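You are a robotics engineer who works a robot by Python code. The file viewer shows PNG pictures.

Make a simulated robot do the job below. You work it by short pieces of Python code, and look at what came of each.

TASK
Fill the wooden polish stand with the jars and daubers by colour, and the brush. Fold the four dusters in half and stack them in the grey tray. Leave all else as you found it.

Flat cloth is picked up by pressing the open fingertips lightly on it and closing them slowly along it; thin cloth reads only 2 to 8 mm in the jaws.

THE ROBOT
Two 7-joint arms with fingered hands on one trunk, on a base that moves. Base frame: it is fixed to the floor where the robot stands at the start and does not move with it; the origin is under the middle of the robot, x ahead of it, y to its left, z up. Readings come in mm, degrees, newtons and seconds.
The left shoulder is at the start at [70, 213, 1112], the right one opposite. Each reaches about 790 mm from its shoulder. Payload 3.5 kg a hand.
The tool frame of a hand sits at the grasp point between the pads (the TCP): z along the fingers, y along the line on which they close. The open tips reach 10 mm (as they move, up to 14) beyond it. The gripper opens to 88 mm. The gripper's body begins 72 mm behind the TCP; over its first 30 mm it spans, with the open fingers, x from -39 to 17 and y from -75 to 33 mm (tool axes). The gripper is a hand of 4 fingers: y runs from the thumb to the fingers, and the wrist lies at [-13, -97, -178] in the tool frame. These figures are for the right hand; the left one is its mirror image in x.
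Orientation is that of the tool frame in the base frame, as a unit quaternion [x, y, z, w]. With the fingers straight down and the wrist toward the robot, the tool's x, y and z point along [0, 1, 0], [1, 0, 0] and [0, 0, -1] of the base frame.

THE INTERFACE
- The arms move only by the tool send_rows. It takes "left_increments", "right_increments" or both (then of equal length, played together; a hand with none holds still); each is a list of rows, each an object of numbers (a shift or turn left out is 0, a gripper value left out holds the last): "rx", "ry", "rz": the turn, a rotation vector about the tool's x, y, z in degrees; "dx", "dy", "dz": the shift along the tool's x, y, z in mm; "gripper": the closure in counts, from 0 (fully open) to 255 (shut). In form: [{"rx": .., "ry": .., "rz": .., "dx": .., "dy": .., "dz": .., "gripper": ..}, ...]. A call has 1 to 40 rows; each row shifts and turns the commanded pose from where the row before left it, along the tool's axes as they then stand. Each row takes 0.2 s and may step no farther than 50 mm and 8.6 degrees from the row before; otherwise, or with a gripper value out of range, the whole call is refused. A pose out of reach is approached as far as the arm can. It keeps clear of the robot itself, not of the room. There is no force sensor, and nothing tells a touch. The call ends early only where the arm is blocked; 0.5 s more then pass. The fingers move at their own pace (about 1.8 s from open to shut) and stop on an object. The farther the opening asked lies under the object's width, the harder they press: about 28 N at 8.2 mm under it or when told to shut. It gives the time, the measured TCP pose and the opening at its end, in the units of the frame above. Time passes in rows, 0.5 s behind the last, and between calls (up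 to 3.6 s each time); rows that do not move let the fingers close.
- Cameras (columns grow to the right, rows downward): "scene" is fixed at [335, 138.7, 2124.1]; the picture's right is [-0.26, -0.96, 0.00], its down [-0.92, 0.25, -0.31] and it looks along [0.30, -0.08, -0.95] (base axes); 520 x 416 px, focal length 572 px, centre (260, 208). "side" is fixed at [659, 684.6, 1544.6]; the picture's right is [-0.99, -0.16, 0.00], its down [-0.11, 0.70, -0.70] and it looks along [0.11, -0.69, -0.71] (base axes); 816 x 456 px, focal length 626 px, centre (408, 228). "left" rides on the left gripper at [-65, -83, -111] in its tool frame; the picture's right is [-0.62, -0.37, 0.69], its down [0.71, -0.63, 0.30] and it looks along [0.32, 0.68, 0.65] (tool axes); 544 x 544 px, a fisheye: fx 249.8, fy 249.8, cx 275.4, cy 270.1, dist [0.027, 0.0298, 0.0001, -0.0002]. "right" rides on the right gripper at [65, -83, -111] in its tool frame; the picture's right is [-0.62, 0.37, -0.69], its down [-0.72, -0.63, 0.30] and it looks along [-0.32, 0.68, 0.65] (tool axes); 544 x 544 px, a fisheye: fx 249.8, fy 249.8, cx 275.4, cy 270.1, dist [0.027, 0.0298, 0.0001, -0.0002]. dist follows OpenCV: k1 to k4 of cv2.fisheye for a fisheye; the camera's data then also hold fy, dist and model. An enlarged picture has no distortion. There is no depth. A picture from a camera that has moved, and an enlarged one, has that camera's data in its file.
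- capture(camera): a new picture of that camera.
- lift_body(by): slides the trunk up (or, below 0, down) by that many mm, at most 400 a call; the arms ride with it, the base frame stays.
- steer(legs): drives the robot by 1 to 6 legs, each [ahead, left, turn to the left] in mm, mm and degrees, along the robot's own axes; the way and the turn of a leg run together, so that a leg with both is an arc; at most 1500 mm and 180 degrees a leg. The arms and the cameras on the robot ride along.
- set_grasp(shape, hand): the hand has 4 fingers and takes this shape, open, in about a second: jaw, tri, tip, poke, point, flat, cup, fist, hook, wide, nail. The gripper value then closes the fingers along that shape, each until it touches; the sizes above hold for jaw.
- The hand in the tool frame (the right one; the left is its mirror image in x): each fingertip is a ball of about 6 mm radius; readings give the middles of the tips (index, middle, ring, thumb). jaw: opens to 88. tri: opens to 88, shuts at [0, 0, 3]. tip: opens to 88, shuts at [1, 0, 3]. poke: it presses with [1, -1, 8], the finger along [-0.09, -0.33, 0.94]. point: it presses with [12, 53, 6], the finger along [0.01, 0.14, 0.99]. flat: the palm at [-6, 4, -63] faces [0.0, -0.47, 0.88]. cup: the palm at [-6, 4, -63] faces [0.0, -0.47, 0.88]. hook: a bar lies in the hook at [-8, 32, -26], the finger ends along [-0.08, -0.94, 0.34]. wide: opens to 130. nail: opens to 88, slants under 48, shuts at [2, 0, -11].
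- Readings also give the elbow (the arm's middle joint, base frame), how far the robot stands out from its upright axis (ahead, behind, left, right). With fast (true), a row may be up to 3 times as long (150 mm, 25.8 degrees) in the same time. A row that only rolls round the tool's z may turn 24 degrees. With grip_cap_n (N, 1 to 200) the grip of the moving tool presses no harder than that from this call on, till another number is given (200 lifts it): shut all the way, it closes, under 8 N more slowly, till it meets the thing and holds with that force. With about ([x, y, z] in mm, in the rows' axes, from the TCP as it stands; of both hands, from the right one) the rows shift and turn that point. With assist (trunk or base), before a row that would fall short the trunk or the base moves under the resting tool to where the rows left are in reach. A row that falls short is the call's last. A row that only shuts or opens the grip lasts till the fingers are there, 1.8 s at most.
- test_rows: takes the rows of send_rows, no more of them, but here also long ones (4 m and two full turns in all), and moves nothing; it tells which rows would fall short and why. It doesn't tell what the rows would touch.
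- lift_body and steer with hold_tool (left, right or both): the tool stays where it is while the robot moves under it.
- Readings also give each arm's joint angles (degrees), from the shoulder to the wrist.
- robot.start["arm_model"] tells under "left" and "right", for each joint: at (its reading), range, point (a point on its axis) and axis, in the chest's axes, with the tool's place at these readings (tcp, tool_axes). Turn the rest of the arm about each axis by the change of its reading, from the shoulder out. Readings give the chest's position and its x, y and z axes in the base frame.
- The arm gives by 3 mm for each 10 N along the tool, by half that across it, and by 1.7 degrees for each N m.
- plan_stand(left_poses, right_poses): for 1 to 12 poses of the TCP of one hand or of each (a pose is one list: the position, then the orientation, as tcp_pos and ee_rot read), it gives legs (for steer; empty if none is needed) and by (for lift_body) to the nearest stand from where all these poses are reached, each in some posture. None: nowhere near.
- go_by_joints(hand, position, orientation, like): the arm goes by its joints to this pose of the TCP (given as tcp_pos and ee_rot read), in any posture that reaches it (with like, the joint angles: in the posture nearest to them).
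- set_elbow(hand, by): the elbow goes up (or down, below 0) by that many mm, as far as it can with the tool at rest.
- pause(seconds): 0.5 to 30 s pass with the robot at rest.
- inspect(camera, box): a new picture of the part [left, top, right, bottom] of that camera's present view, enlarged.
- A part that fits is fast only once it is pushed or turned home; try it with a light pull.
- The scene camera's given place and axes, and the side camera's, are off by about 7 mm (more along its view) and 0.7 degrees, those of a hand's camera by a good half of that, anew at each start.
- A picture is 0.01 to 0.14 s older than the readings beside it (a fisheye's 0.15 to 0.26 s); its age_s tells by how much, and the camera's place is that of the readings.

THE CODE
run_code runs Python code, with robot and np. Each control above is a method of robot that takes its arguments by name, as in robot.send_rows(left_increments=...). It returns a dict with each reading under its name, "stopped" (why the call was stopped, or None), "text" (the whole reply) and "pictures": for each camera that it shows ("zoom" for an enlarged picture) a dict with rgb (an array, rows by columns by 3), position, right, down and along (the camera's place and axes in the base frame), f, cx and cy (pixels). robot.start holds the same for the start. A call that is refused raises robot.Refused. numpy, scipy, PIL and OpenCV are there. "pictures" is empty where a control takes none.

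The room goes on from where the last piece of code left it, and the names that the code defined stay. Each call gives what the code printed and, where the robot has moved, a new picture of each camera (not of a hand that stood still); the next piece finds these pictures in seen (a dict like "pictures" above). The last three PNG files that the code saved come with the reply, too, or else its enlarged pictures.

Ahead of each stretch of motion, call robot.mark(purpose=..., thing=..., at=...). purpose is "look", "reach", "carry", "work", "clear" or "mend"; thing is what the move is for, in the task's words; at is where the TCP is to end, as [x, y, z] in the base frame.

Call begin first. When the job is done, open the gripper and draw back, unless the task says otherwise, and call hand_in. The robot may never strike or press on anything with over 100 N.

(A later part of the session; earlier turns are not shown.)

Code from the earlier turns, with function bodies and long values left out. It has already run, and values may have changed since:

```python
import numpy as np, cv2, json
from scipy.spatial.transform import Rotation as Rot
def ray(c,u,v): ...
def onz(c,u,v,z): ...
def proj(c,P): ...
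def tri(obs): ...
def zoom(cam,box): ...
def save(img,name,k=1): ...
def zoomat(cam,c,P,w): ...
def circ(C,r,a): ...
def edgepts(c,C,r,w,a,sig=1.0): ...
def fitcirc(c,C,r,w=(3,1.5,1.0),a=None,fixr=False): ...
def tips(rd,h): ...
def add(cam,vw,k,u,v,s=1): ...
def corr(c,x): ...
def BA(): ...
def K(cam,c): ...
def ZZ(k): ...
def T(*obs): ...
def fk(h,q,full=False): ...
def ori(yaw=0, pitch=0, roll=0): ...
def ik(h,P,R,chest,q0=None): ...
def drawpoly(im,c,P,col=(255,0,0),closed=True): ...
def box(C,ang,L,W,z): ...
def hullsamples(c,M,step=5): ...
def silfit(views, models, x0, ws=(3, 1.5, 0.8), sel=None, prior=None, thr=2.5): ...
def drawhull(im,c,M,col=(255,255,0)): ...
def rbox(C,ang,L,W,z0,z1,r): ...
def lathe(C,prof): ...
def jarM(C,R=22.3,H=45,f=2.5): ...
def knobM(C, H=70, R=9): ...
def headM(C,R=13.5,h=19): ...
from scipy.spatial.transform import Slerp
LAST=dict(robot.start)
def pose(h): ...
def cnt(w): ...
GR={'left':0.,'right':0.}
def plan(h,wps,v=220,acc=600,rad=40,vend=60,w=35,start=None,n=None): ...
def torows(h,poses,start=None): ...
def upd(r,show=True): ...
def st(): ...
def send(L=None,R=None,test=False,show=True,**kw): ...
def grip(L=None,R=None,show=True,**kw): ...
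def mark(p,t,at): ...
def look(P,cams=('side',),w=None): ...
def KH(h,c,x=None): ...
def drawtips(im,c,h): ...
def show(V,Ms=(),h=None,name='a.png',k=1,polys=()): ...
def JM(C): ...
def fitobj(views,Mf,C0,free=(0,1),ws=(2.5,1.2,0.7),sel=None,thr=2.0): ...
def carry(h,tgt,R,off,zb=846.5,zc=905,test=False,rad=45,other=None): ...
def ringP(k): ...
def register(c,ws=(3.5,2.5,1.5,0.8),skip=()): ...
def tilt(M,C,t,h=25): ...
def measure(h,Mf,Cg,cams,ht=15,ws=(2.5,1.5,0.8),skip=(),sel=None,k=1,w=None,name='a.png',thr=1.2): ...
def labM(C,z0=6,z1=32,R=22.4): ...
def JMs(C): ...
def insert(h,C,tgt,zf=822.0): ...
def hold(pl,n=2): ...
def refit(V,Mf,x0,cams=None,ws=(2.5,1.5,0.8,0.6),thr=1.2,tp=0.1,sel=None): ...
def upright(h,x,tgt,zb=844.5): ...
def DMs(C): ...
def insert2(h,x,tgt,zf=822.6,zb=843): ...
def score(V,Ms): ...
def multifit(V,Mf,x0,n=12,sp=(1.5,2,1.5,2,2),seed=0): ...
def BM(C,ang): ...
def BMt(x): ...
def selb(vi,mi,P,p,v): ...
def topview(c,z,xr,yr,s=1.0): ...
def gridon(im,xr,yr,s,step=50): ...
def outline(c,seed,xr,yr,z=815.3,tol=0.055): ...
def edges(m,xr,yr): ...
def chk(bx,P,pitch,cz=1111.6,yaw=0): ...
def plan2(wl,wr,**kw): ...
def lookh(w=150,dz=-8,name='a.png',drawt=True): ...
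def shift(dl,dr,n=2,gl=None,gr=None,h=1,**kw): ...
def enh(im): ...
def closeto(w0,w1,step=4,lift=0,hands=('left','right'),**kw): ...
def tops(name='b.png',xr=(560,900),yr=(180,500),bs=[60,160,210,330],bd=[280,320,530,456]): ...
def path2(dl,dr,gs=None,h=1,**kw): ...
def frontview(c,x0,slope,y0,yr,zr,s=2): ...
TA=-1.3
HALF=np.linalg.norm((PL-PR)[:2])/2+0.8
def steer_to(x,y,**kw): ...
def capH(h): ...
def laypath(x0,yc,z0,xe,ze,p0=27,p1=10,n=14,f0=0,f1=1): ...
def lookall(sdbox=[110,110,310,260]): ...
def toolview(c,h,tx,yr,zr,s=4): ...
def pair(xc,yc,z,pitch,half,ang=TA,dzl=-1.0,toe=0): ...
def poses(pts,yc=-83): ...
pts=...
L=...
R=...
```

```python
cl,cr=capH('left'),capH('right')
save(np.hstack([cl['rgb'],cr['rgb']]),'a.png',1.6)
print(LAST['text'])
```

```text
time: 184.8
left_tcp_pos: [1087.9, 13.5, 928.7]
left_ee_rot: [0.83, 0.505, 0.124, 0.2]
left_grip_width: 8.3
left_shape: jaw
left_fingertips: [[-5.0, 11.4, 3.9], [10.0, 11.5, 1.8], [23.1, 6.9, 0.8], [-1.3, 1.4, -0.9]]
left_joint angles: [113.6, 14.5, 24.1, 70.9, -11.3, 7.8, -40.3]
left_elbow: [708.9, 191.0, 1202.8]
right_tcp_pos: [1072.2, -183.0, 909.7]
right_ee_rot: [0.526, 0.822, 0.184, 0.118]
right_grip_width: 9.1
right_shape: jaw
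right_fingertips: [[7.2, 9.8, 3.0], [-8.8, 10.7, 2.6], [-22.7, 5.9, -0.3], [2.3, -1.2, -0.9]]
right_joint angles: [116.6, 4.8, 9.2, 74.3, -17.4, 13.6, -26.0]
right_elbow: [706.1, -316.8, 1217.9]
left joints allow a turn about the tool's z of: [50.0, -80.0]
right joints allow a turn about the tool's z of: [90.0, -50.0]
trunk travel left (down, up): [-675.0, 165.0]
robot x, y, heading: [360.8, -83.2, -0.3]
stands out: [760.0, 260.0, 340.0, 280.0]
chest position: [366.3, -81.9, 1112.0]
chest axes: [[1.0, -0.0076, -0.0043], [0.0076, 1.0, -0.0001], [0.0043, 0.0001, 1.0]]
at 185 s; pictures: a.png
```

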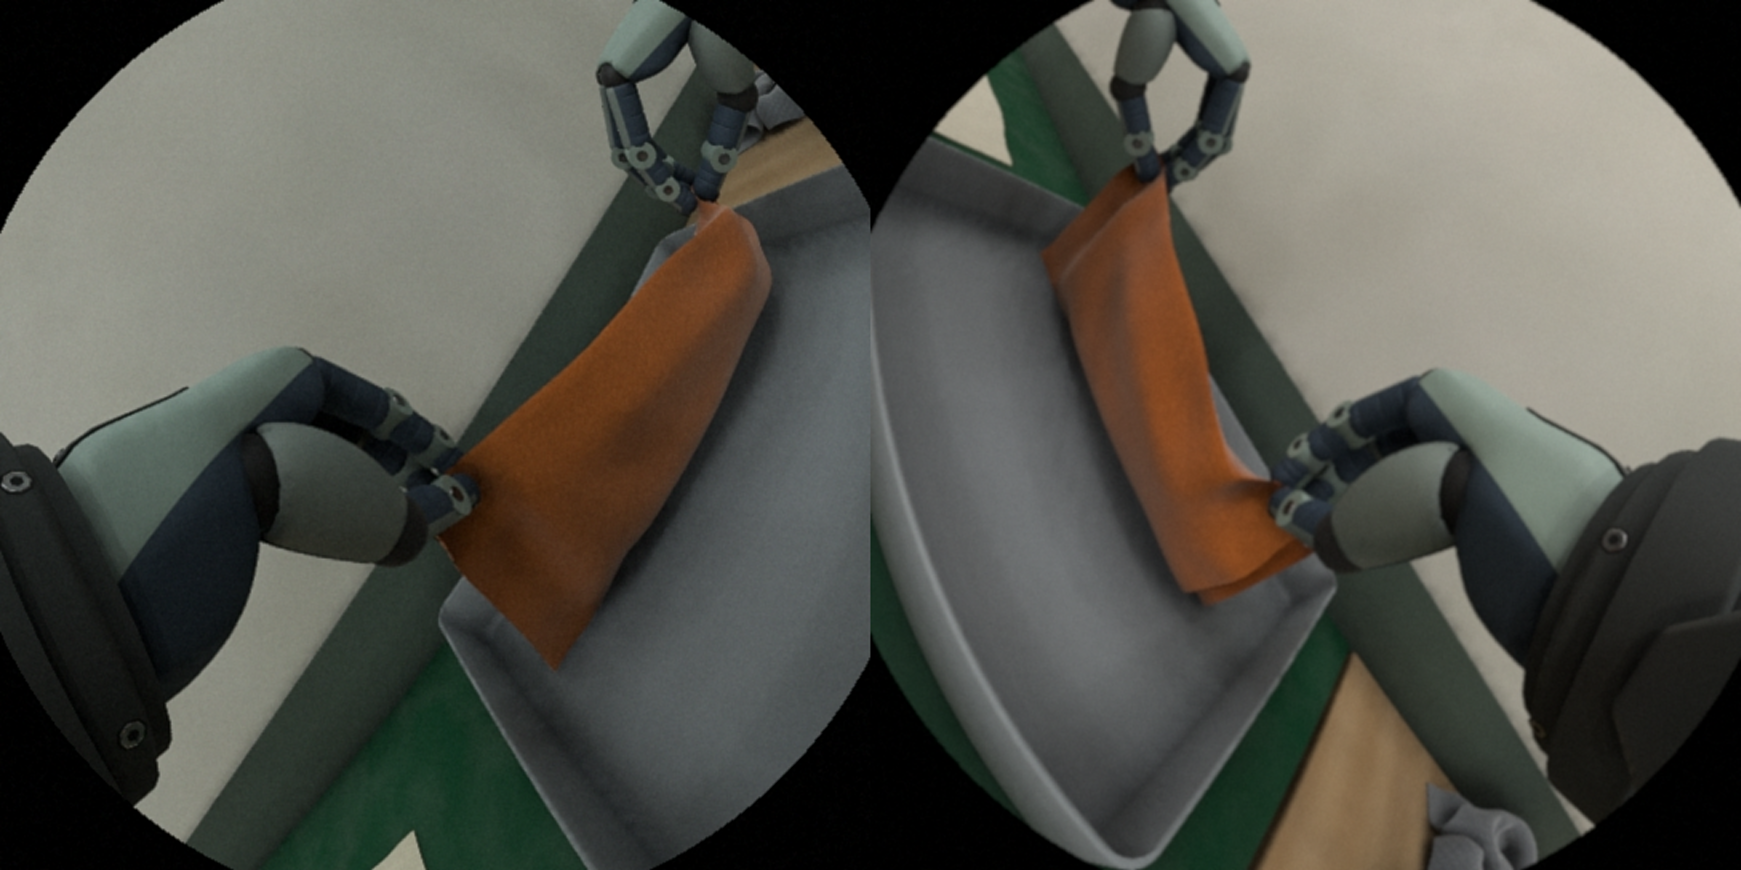

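```python
L,R=poses([(1060,912,24,8,24),(1038,898,20,5,19),(1016,878,15,2,12)])
print(L[0][0],R[0][0],L[-1][0],R[-1][0])
pl,pr=plan2(L,R,v=70,acc=300,rad=15,w=20)
mark('carry','orange duster',L[-1][0])
send(hold(pl,1),hold(pr,1))
sd,sc,cl,cr=lookall()
save(np.hstack([cl['rgb'],cr['rgb']]),'c.png',1.6)
```

```text
[1062.27   16.94  920.  ] [1057.73 -182.94  904.  ] [1018.27   16.94  880.  ] [1013.73 -182.94  876.  ]
left [1018.6   16.6  880. ] yaw/pitch/roll [-13.63  14.63   0.19] w 8.3 q [119  12  28  88  13  18 -25]
right [1013.2 -182.   875.8] yaw/pitch/roll [10.72 14.92 -0.01] w 9.1 q [122   0  16  89   6  18 -10]
t 187.7 base [360.8, -83.2, -0.3] chest [366.1, -81.8, 1112.3]
left rows 9 err [ 0.33 -0.34  0.  ]
right rows 9 err [-0.53  0.94 -0.2 ]
at 188 s; pictures: scene, right, left, side, a.png, b.png, c.png
```

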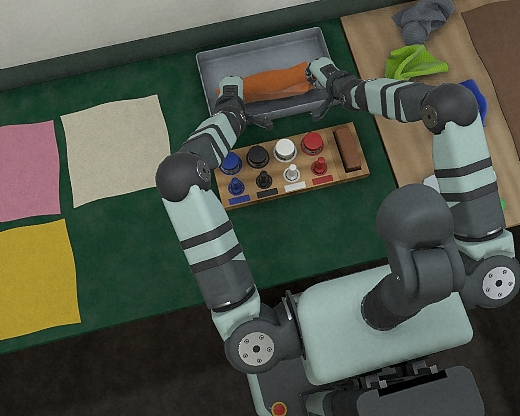

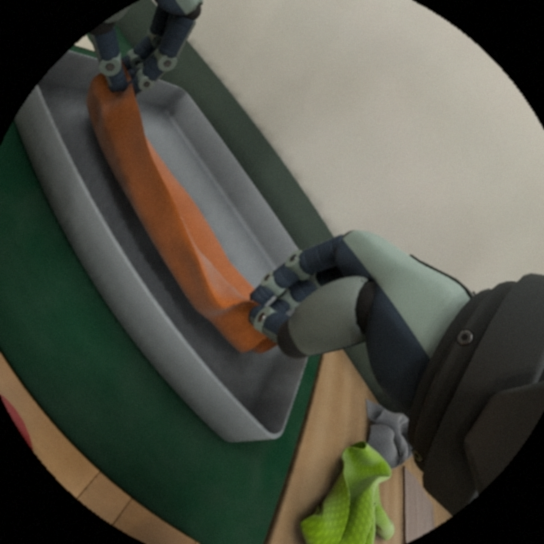

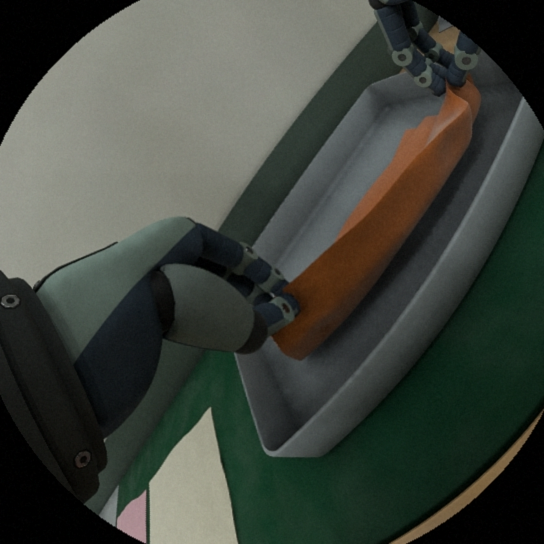

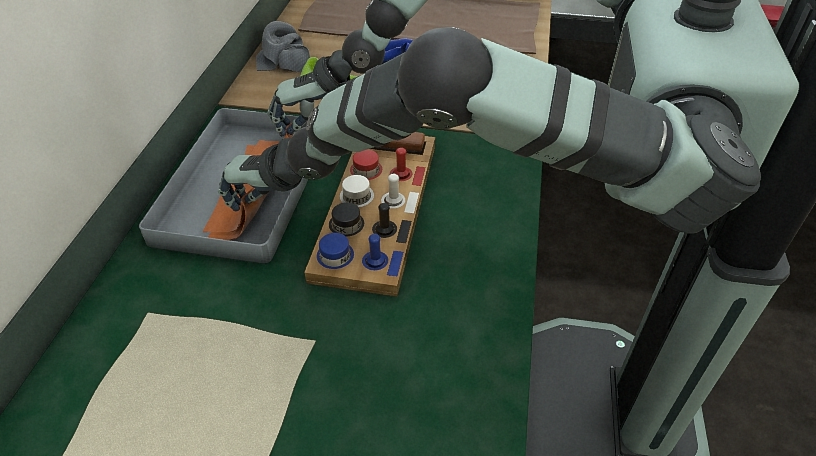

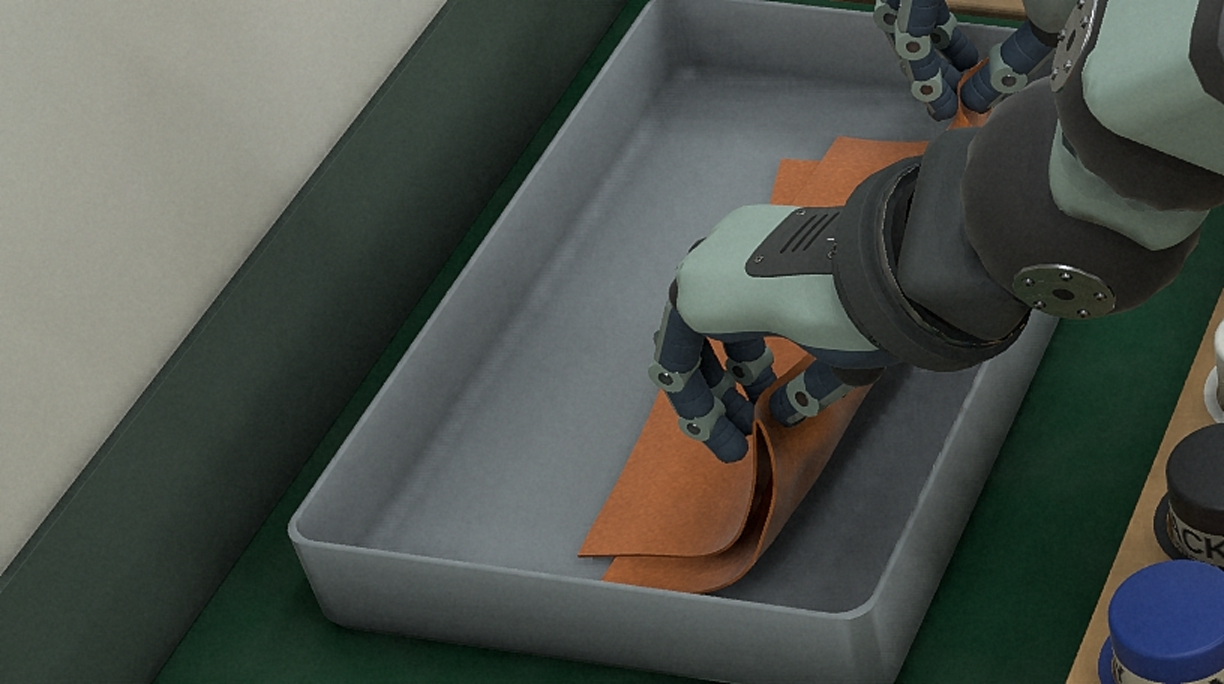

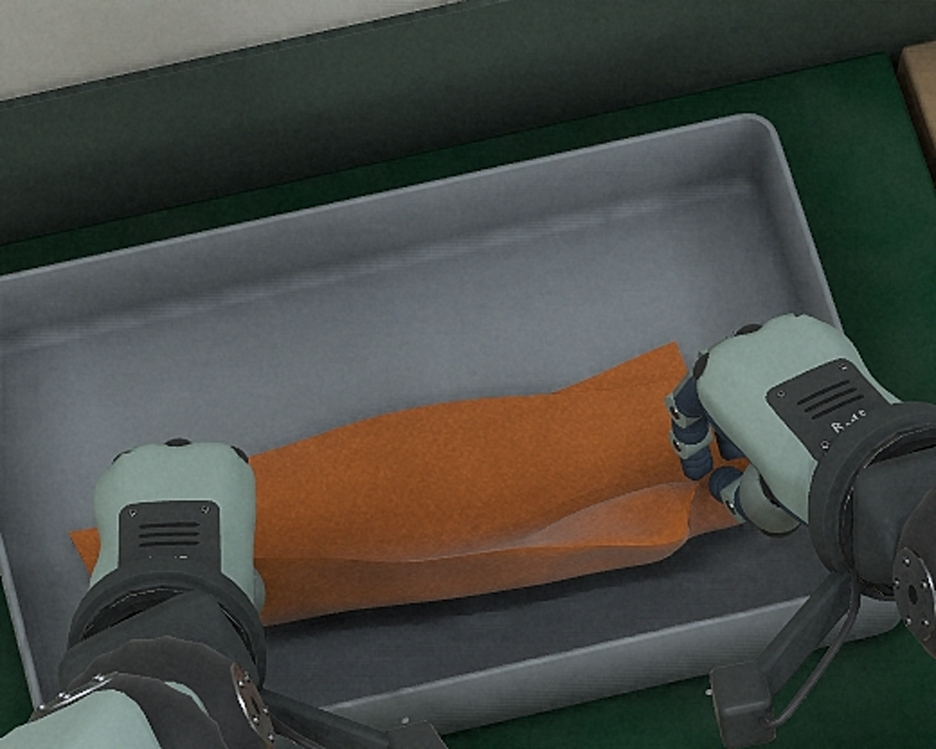

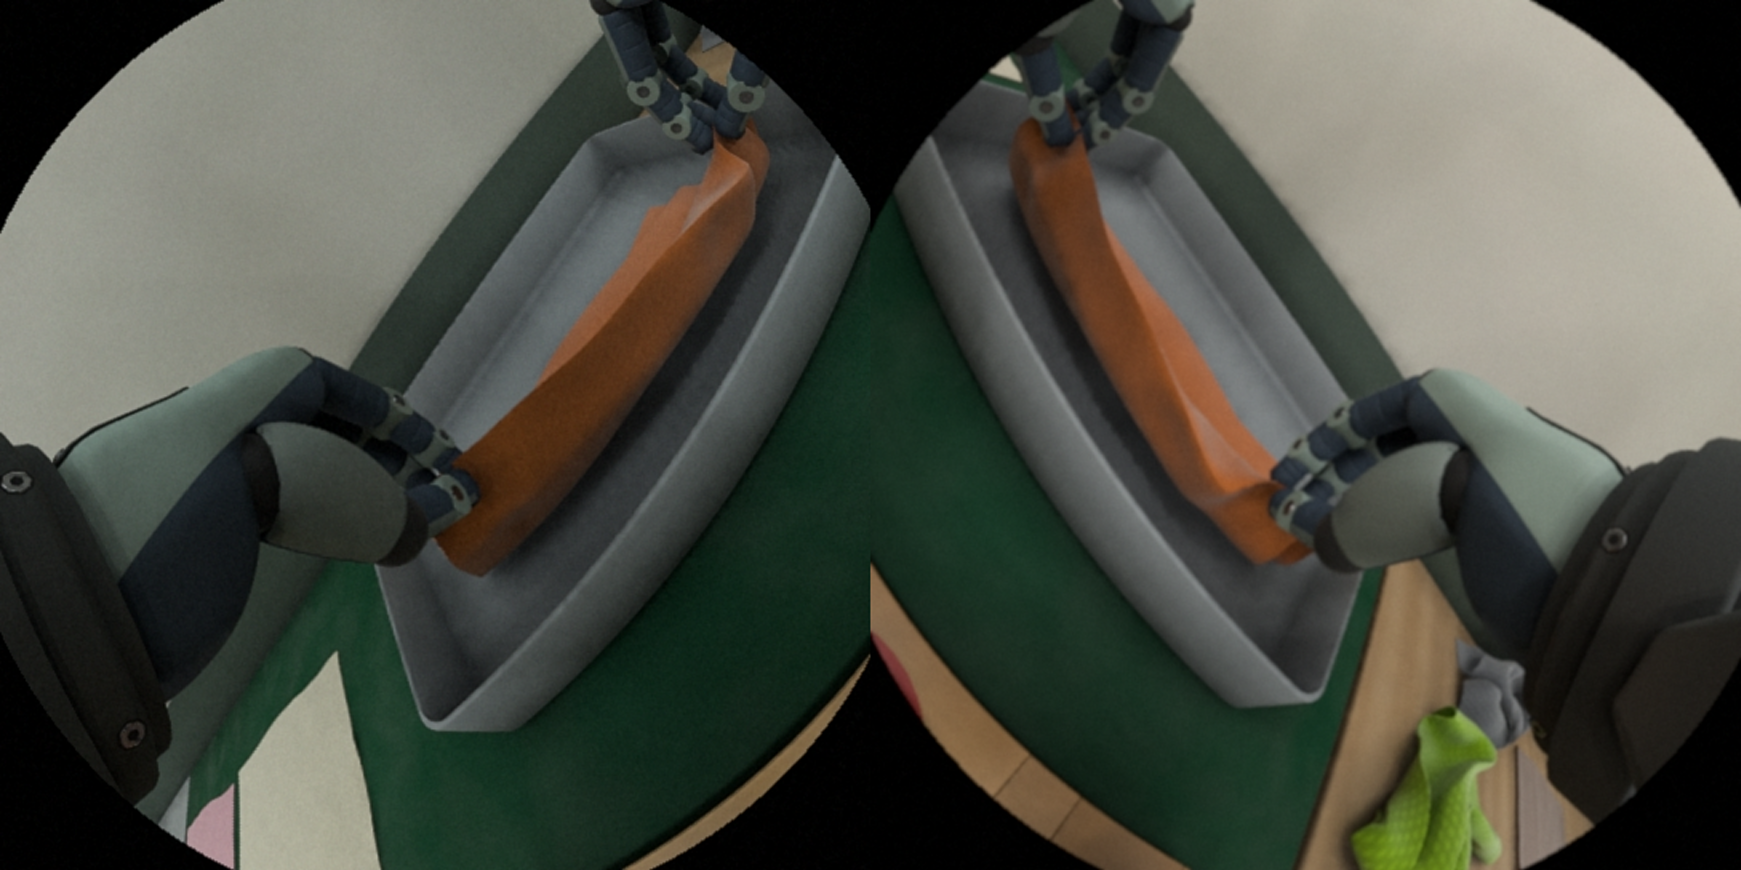

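```python
print('L top',tri([(sd,580/1.5,555/1.5),(sc,71/1.8,533/1.8)]))
print('R bot',tri([(sd,779/1.5,161/1.5),(sc,676/1.8,343/1.8)]))
print('R top',onz(sd,836/1.5,138/1.5,823),'L bot edge',onz(sd,603/1.5,580/1.5,820))
for u,v in [(255,456),(340,425),(430,404),(550,393),(620,364)]: print(onz(sc,u/1.8,v/1.8,821))
# left side profile (plane y=41)
def ony(c,u,v,y):
    o,d=ray(c,u,v);return o+d*(y-o[1])/d[1]
for u,v in [(580,555),(700,555),(735,535),(752,490),(757,425),(772,480),(765,545),(740,580),(700,592)]: print((u,v),ony(sd,u/1.5,v/1.5,41))
xr=(950,1200);yr=(-270,110)
save(np.vstack([gridon(topview(c,820,xr,yr,2.5),xr,yr,2.5,25) for c in [sc,sd]]),'b.png',1)
```

```text
L top (array([1082.87,   55.68,  837.88]), [4.7, 4.7])
R bot (array([1107.24, -194.11,  817.39]), [0.3, 0.3])
R top [1086.07 -206.04  823.  ] L bot edge [1086.41   48.19  820.  ]
[1100.66  -22.05  821.  ]
[1104.96  -57.28  821.  ]
[1104.49  -93.37  821.  ]
[1096.6  -139.56  821.  ]
[1101.64 -169.43  821.  ]
(580, 555) [1096.97   41.    823.64]
(700, 555) [1050.93   41.    831.12]
(735, 535) [1035.61   41.    843.52]
(752, 490) [1024.81   41.    866.99]
(757, 425) [1016.87   41.    898.4 ]
(772, 480) [1016.55   41.    873.  ]
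(765, 545) [1025.39   41.    840.23]
(740, 580) [1038.41   41.    820.56]
(700, 592) [1055.05   41.    811.66]
at 188 s; pictures: b.png
```

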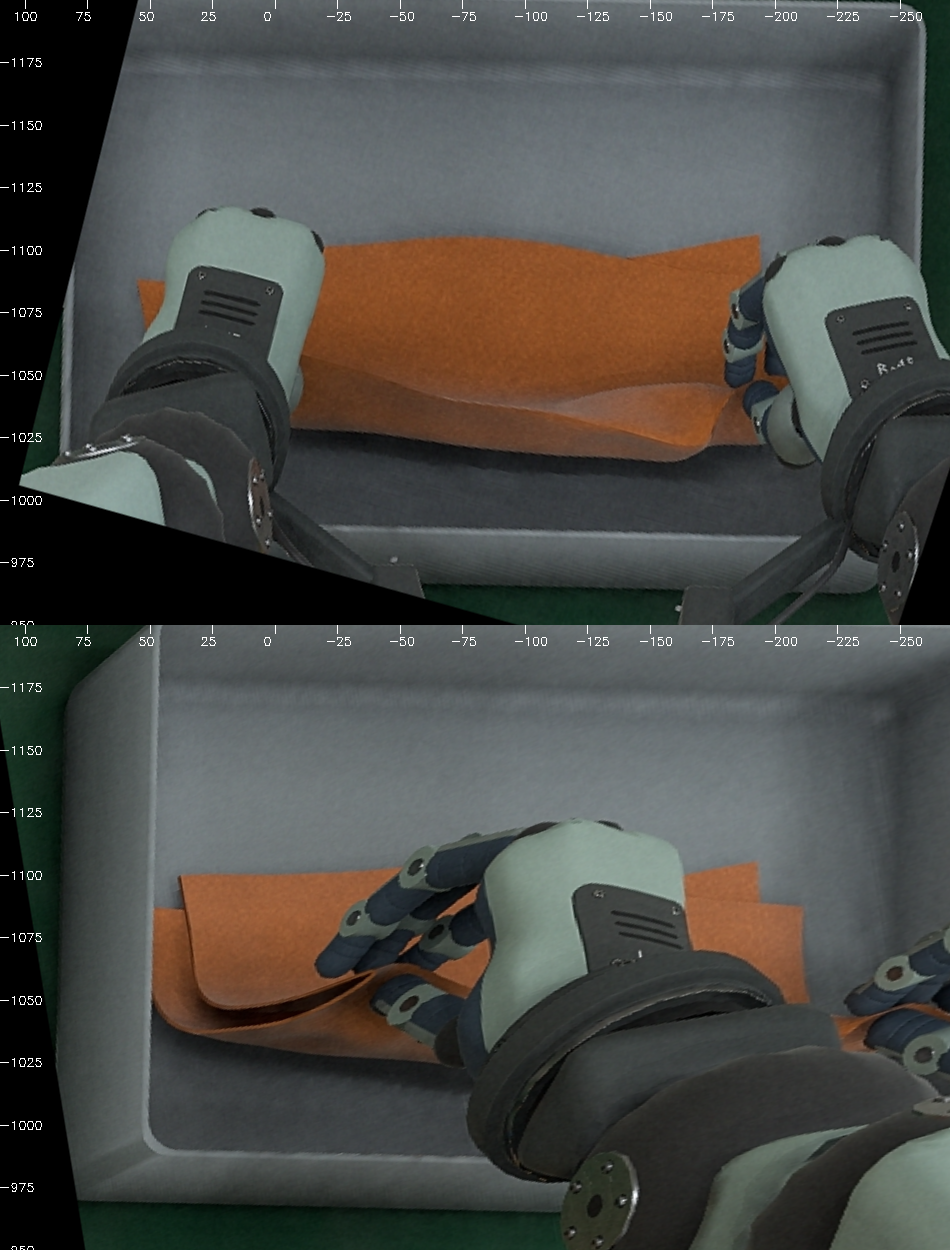

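```python
L,R=poses([(1010,864,13,0,6),(1009,850,11,-1,1)])
pl,pr=plan2(L,R,v=55,acc=300,rad=8,w=20)
mark('carry','orange duster',L[-1][0])
send(hold(pl,1),hold(pr,1))
sd,sc,cl,cr=lookall()
save(np.hstack([cl['rgb'],cr['rgb']]),'c.png',1.6)
```

```text
left [1011.2   16.1  849.2] yaw/pitch/roll [-1.85 11.29 -0.22] w 8.3 q [115   7  31  86  26  19 -11]
right [1007.1 -183.3  850.7] yaw/pitch/roll [-0.34 11.44  0.12] w 8.8 q [119  -4  20  87  20  16   2]
t 189.0 base [360.8, -83.2, -0.3] chest [366.1, -81.8, 1112.3]
left rows 5 err [-0.07 -0.84  0.2 ]
right rows 5 err [ 0.37 -0.36 -0.3 ]
at 189 s; pictures: scene, right, left, side, a.png, b.png, c.png
```

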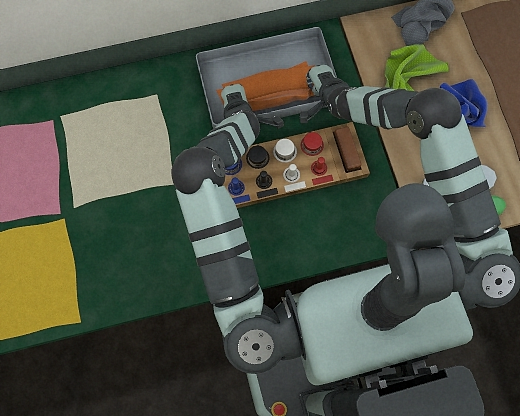

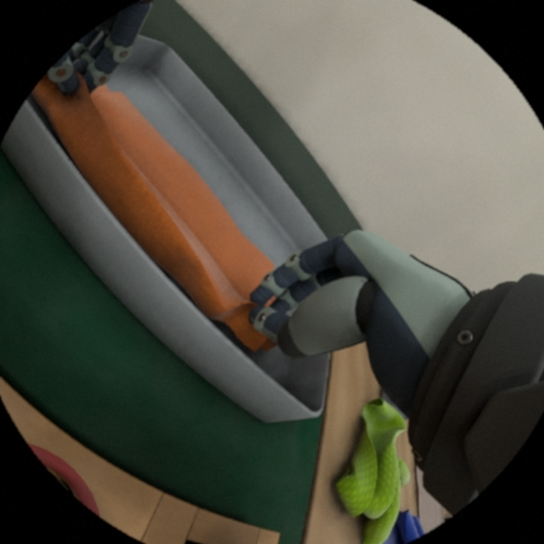

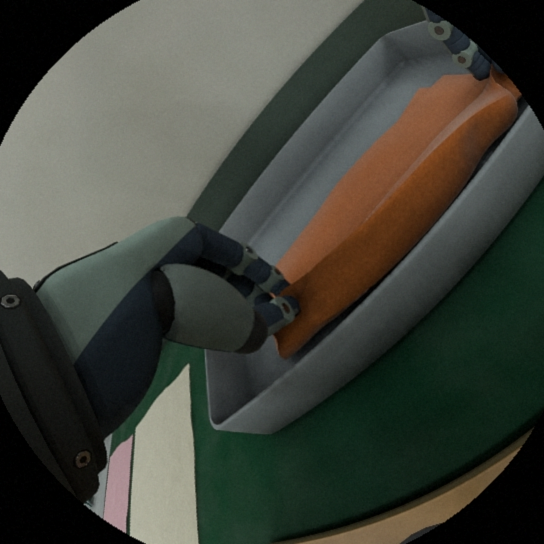

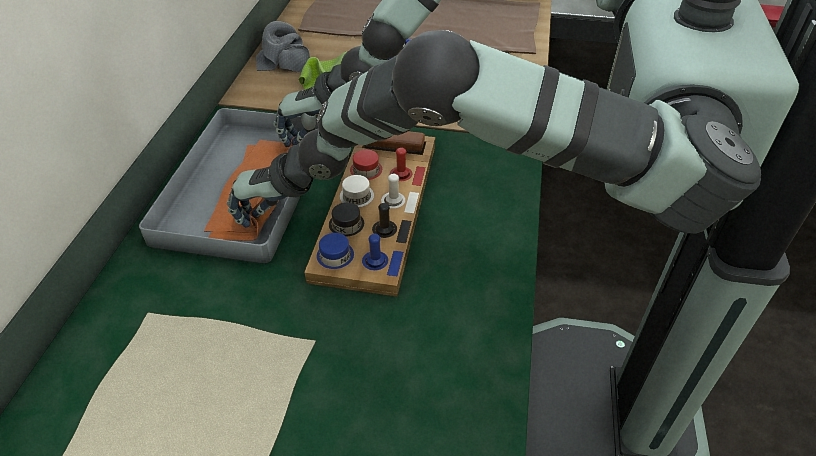

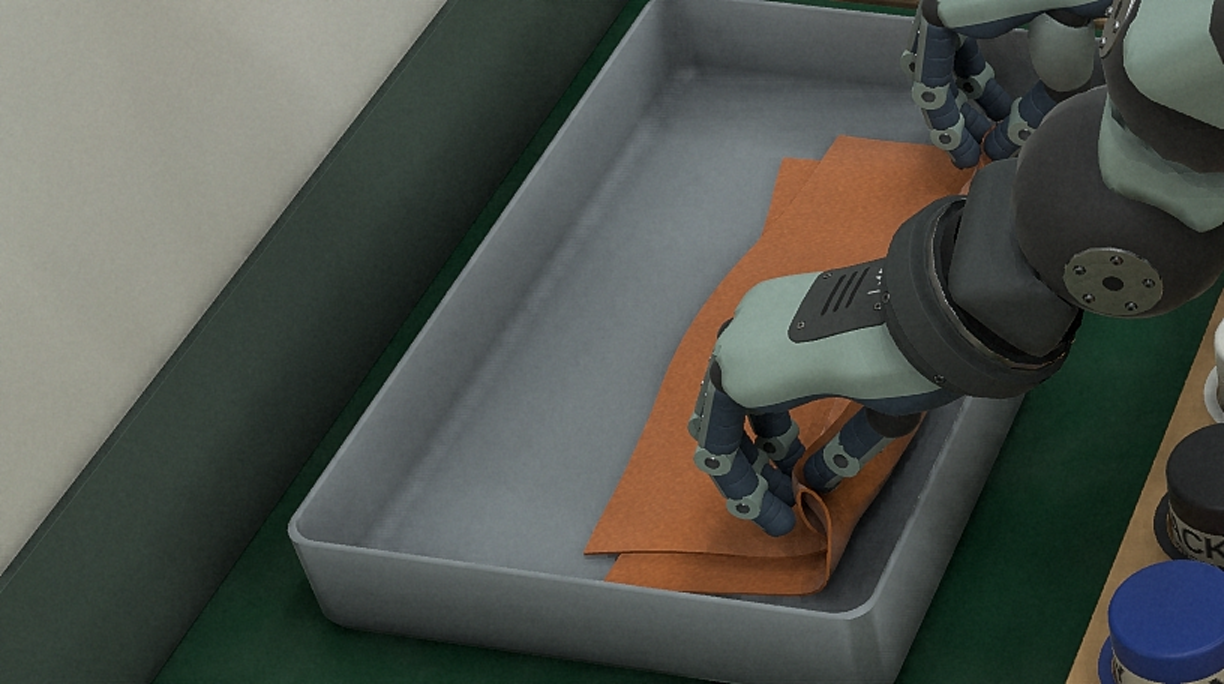

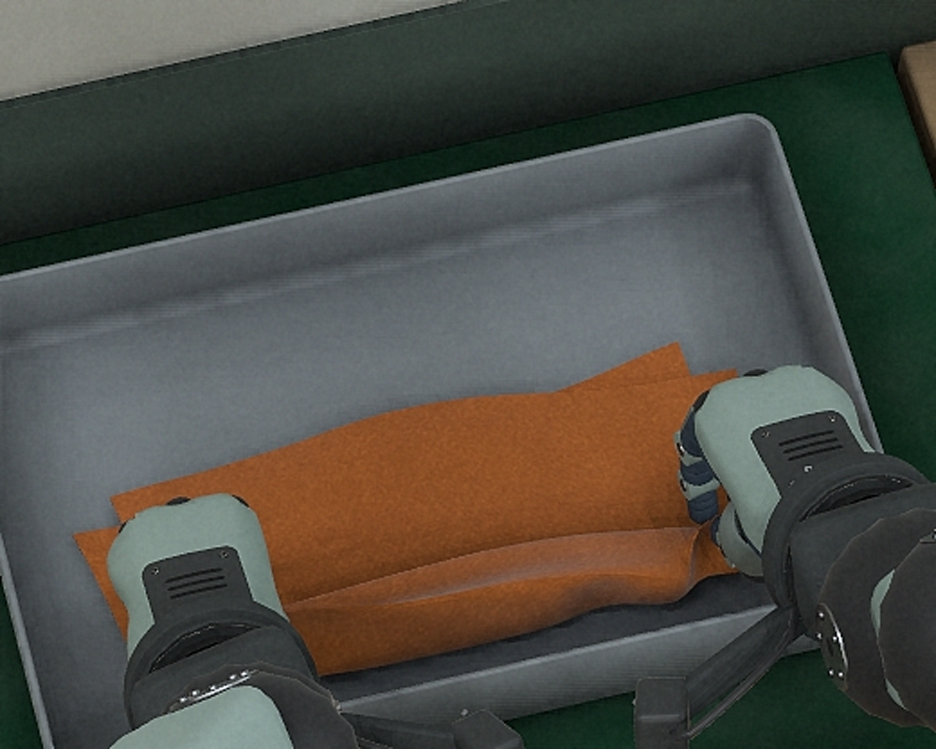

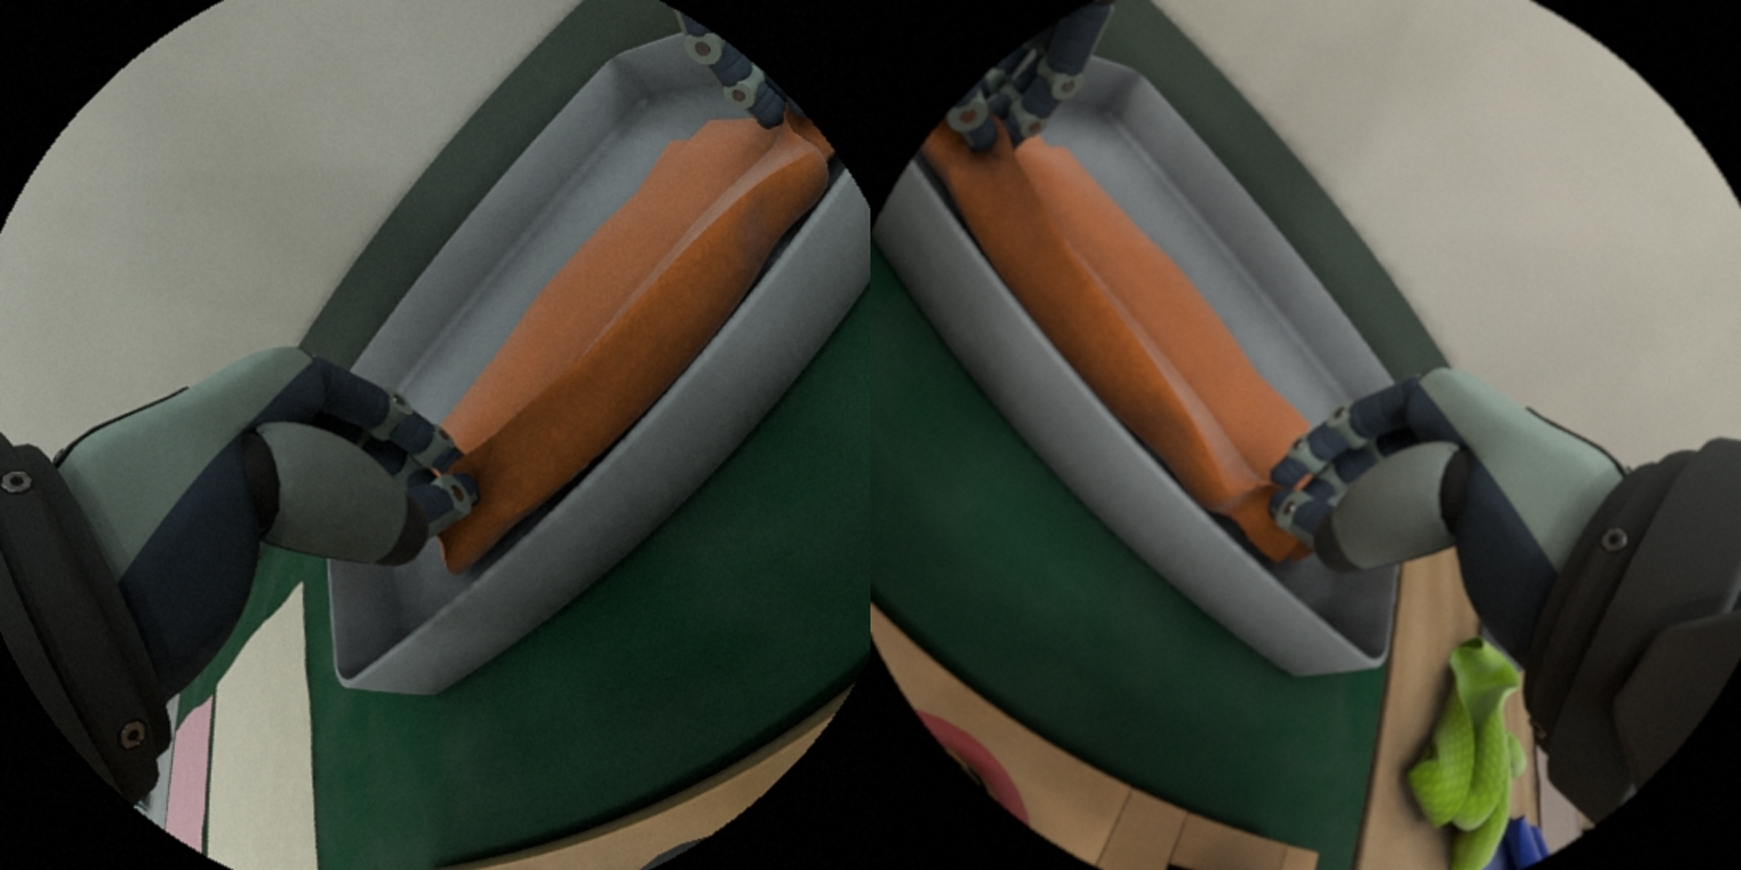

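```python
P,Rr=pose('left')
for u,v in [(818,478),(843,461),(893,422),(828,492),(858,472),(900,443),(915,425)]:
    p=ony(sd,u/1.5,v/1.5,17);print((u,v),p,Rr.inv().apply(p-P))
print(tips(LAST,'left'),tips(LAST,'right'))
for pit in [0,-10,-20]:
    L,R=poses([(992,846,pit,-1,0)]);pl,pr=plan2(L,R,v=55,w=20);print(pit);send(pl,pr,test=True)
save(K('side',zoom('side',[205,170,305,245])),'a.png',1.5)
save(np.hstack([KH('left',zoom('left',[230,220,400,390]))['rgb'],KH('right',zoom('right',[150,220,320,390]))['rgb']]),'b.png',1.4)
```

```text
(818, 478) [1012.38   17.    851.66] [ 0.93  1.61 -2.19]
(843, 461) [1001.58   17.    861.52] [  0.53  -7.05 -13.98]
(893, 422) [980.11  17.   883.16] [ -0.26 -23.85 -39.38]
(828, 492) [1009.89   17.    845.21] [ 0.87 -2.09  3.65]
(858, 472) [996.95  17.   856.94] [  0.4  -12.48 -10.39]
(900, 443) [979.17  17.   873.47] [ -0.25 -26.67 -30.07]
(915, 425) [972.38  17.   882.91] [ -0.51 -31.48 -40.65]
[[1022.97   10.7   847.63]
 [1023.15   25.71  849.65]
 [1018.88   38.96  849.68]
 [1012.35   14.77  850.36]] [[1017.34 -176.15  849.72]
 [1018.05 -192.16  850.26]
 [1012.7  -206.03  852.12]
 [1006.05 -182.29  850.9 ]]
0
every row is in reach
left fingertips at the last pose, as now bent (base frame): [[1005.0, 12.0, 842.0], [1005.0, 27.0, 843.0], [1002.0, 40.0, 844.0], [995.0, 15.0, 846.0]]
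right fingertips at the last pose, as now bent (base frame): [[1000.0, -176.0, 844.0], [1001.0, -192.0, 844.0], [996.0, -206.0, 847.0], [989.0, -182.0, 848.0]]
-10
every row is in reach
left fingertips at the last pose, as now bent (base frame): [[1004.0, 12.0, 840.0], [1005.0, 27.0, 841.0], [1001.0, 40.0, 843.0], [995.0, 15.0, 846.0]]
right fingertips at the last pose, as now bent (base frame): [[1000.0, -176.0, 842.0], [1000.0, -192.0, 842.0], [996.0, -206.0, 846.0], [989.0, -182.0, 848.0]]
-20
every row is in reach
left fingertips at the last pose, as now bent (base frame): [[1003.0, 12.0, 838.0], [1004.0, 27.0, 839.0], [1001.0, 40.0, 842.0], [995.0, 15.0, 846.0]]
right fingertips at the last pose, as now bent (base frame): [[999.0, -176.0, 841.0], [999.0, -192.0, 841.0], [995.0, -206.0, 845.0], [990.0, -182.0, 848.0]]
at 189 s; pictures: scene, side, a.png, b.png
```

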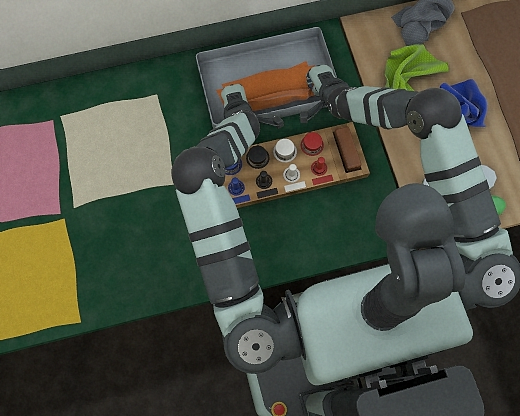

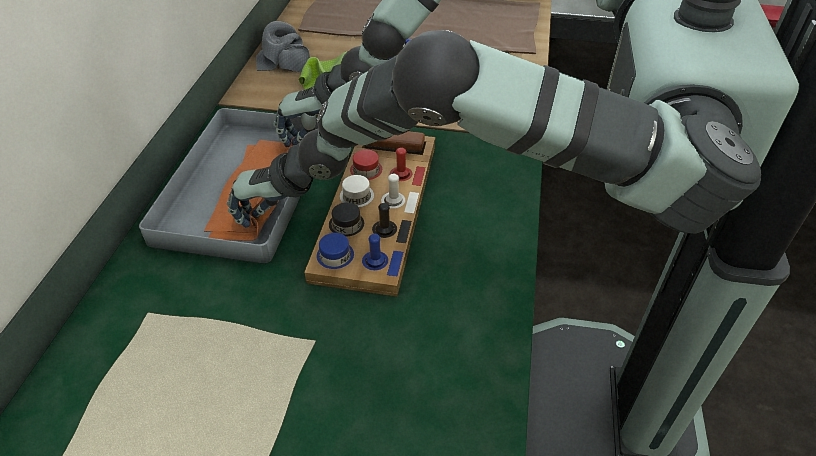

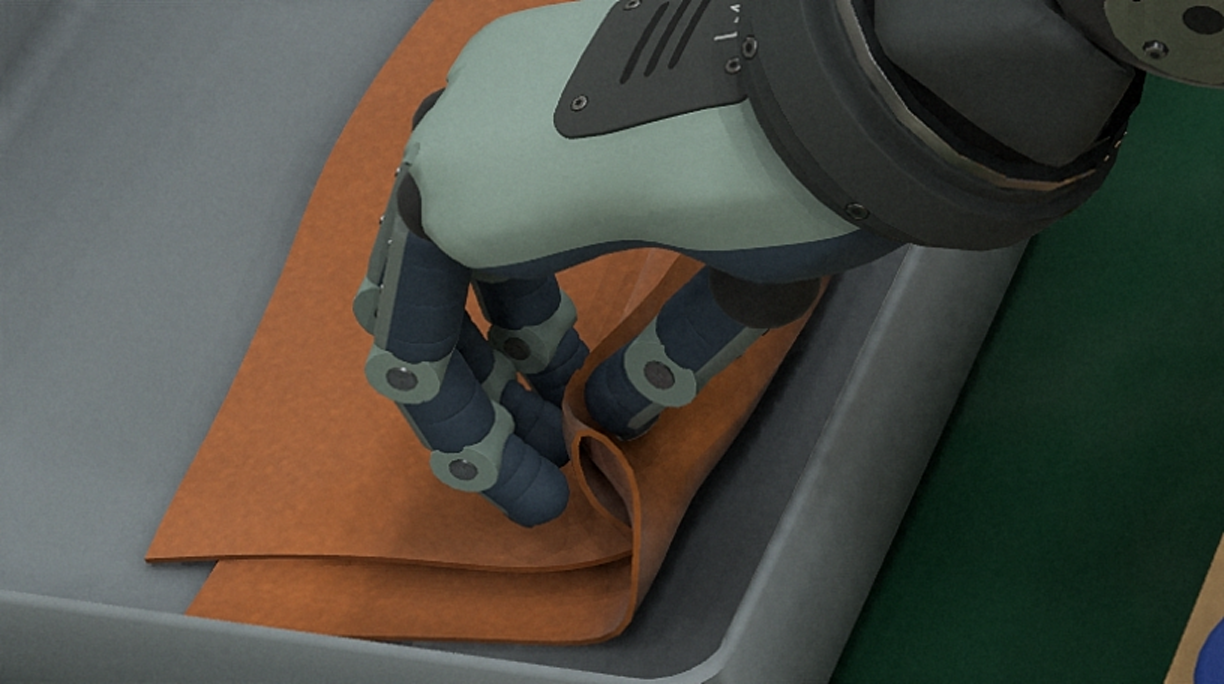

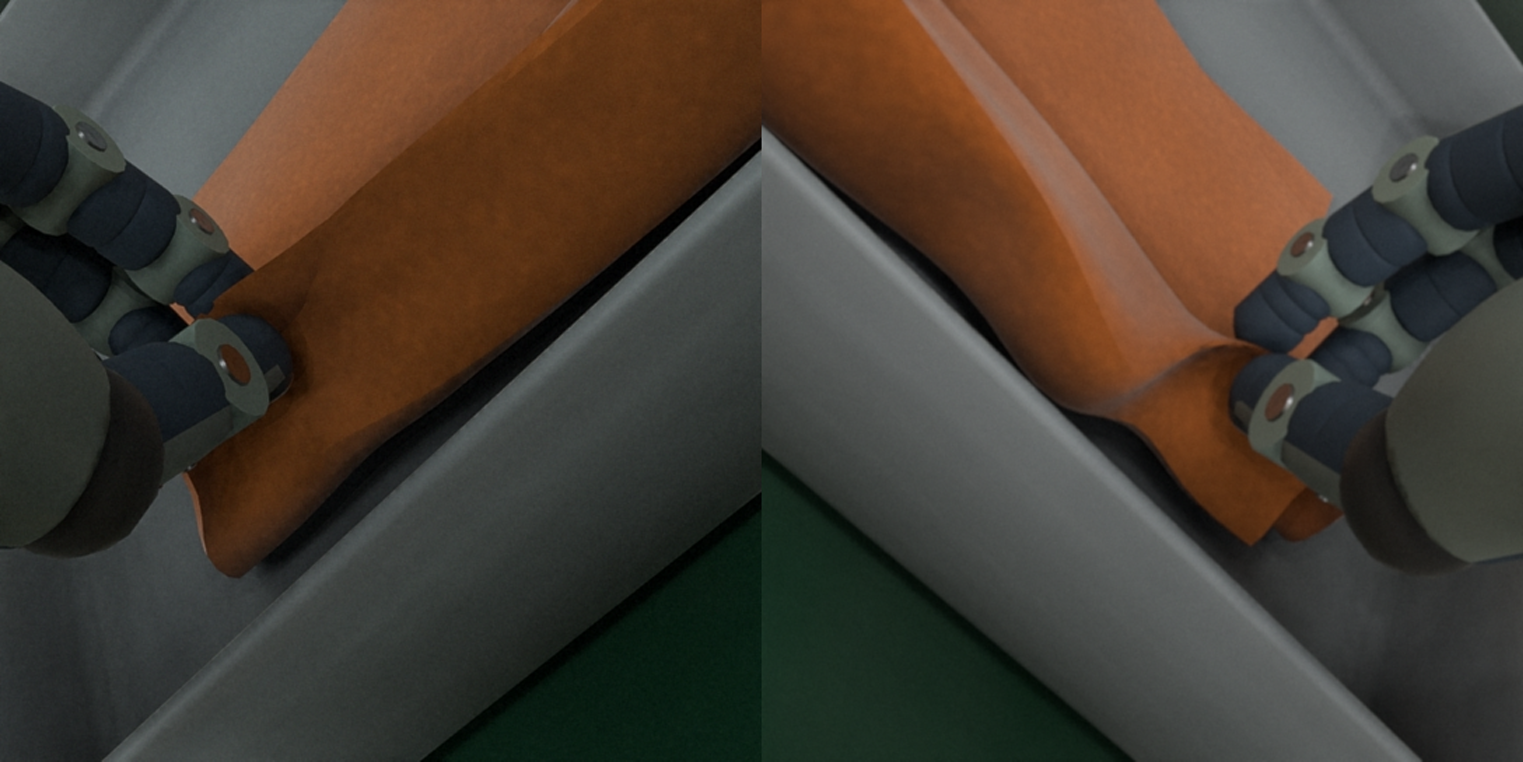

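```python
L,R=poses([(996,851,3,-1,0)])
pl,pr=plan2(L,R,v=55,acc=300,w=20)
mark('carry','orange duster',L[-1][0])
send(pl,pr,show=False)
L,R=poses([(999,853,3,-1,0),(1004,864,3,-1,0),(1012,905,3,-1,0)])
ws=[20,28,40]
L=[(p,r,w) for (p,r,_),w in zip(L,ws)];R=[(p,r,w) for (p,r,_),w in zip(R,ws)]
def seg(a,b,n):
    sl=Slerp([0,1],Rot.concatenate([a[1],b[1]]))
    return [(a[0]+(b[0]-a[0])*(i+1)/n,sl((i+1)/n),a[2]+(b[2]-a[2])*(i+1)/n) for i in range(n)]
def segs(h,wps,ns):
    P,Rr=pose(h);a=(P,Rr,GR[h]);out=[]
    for (p,r,w),n in zip(wps,ns):
        b=(np.array(p,float),a[1] if r is None else r,a[2] if w is None else cnt(w));out+=seg(a,b,n);a=b
    return out
mark('clear','orange duster',L[-1][0])
send(hold(segs('left',L,[2,2,3]),1),hold(segs('right',R,[2,2,3]),1))
sd,sc,cl,cr=lookall()
save(np.hstack([cl['rgb'],cr['rgb']]),'c.png',1.6)
```

```text
left [1014.1   17.2  904.1] yaw/pitch/roll [-0.98  3.16  0.11] w 37.7 q [121   6  34  80  32   0 -12]
right [1010.1 -183.4  905.6] yaw/pitch/roll [-1.62  3.   -0.04] w 38.7 q [126  -3  21  81  22  -4   1]
t 192.3 base [360.8, -83.2, -0.3] chest [366.3, -81.9, 1112.3]
left rows 8 err [-0.17  0.26  0.1 ]
right rows 8 err [ 0.37 -0.46 -0.4 ]
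at 192 s; pictures: scene, right, left, side, a.png, b.png, c.png
```

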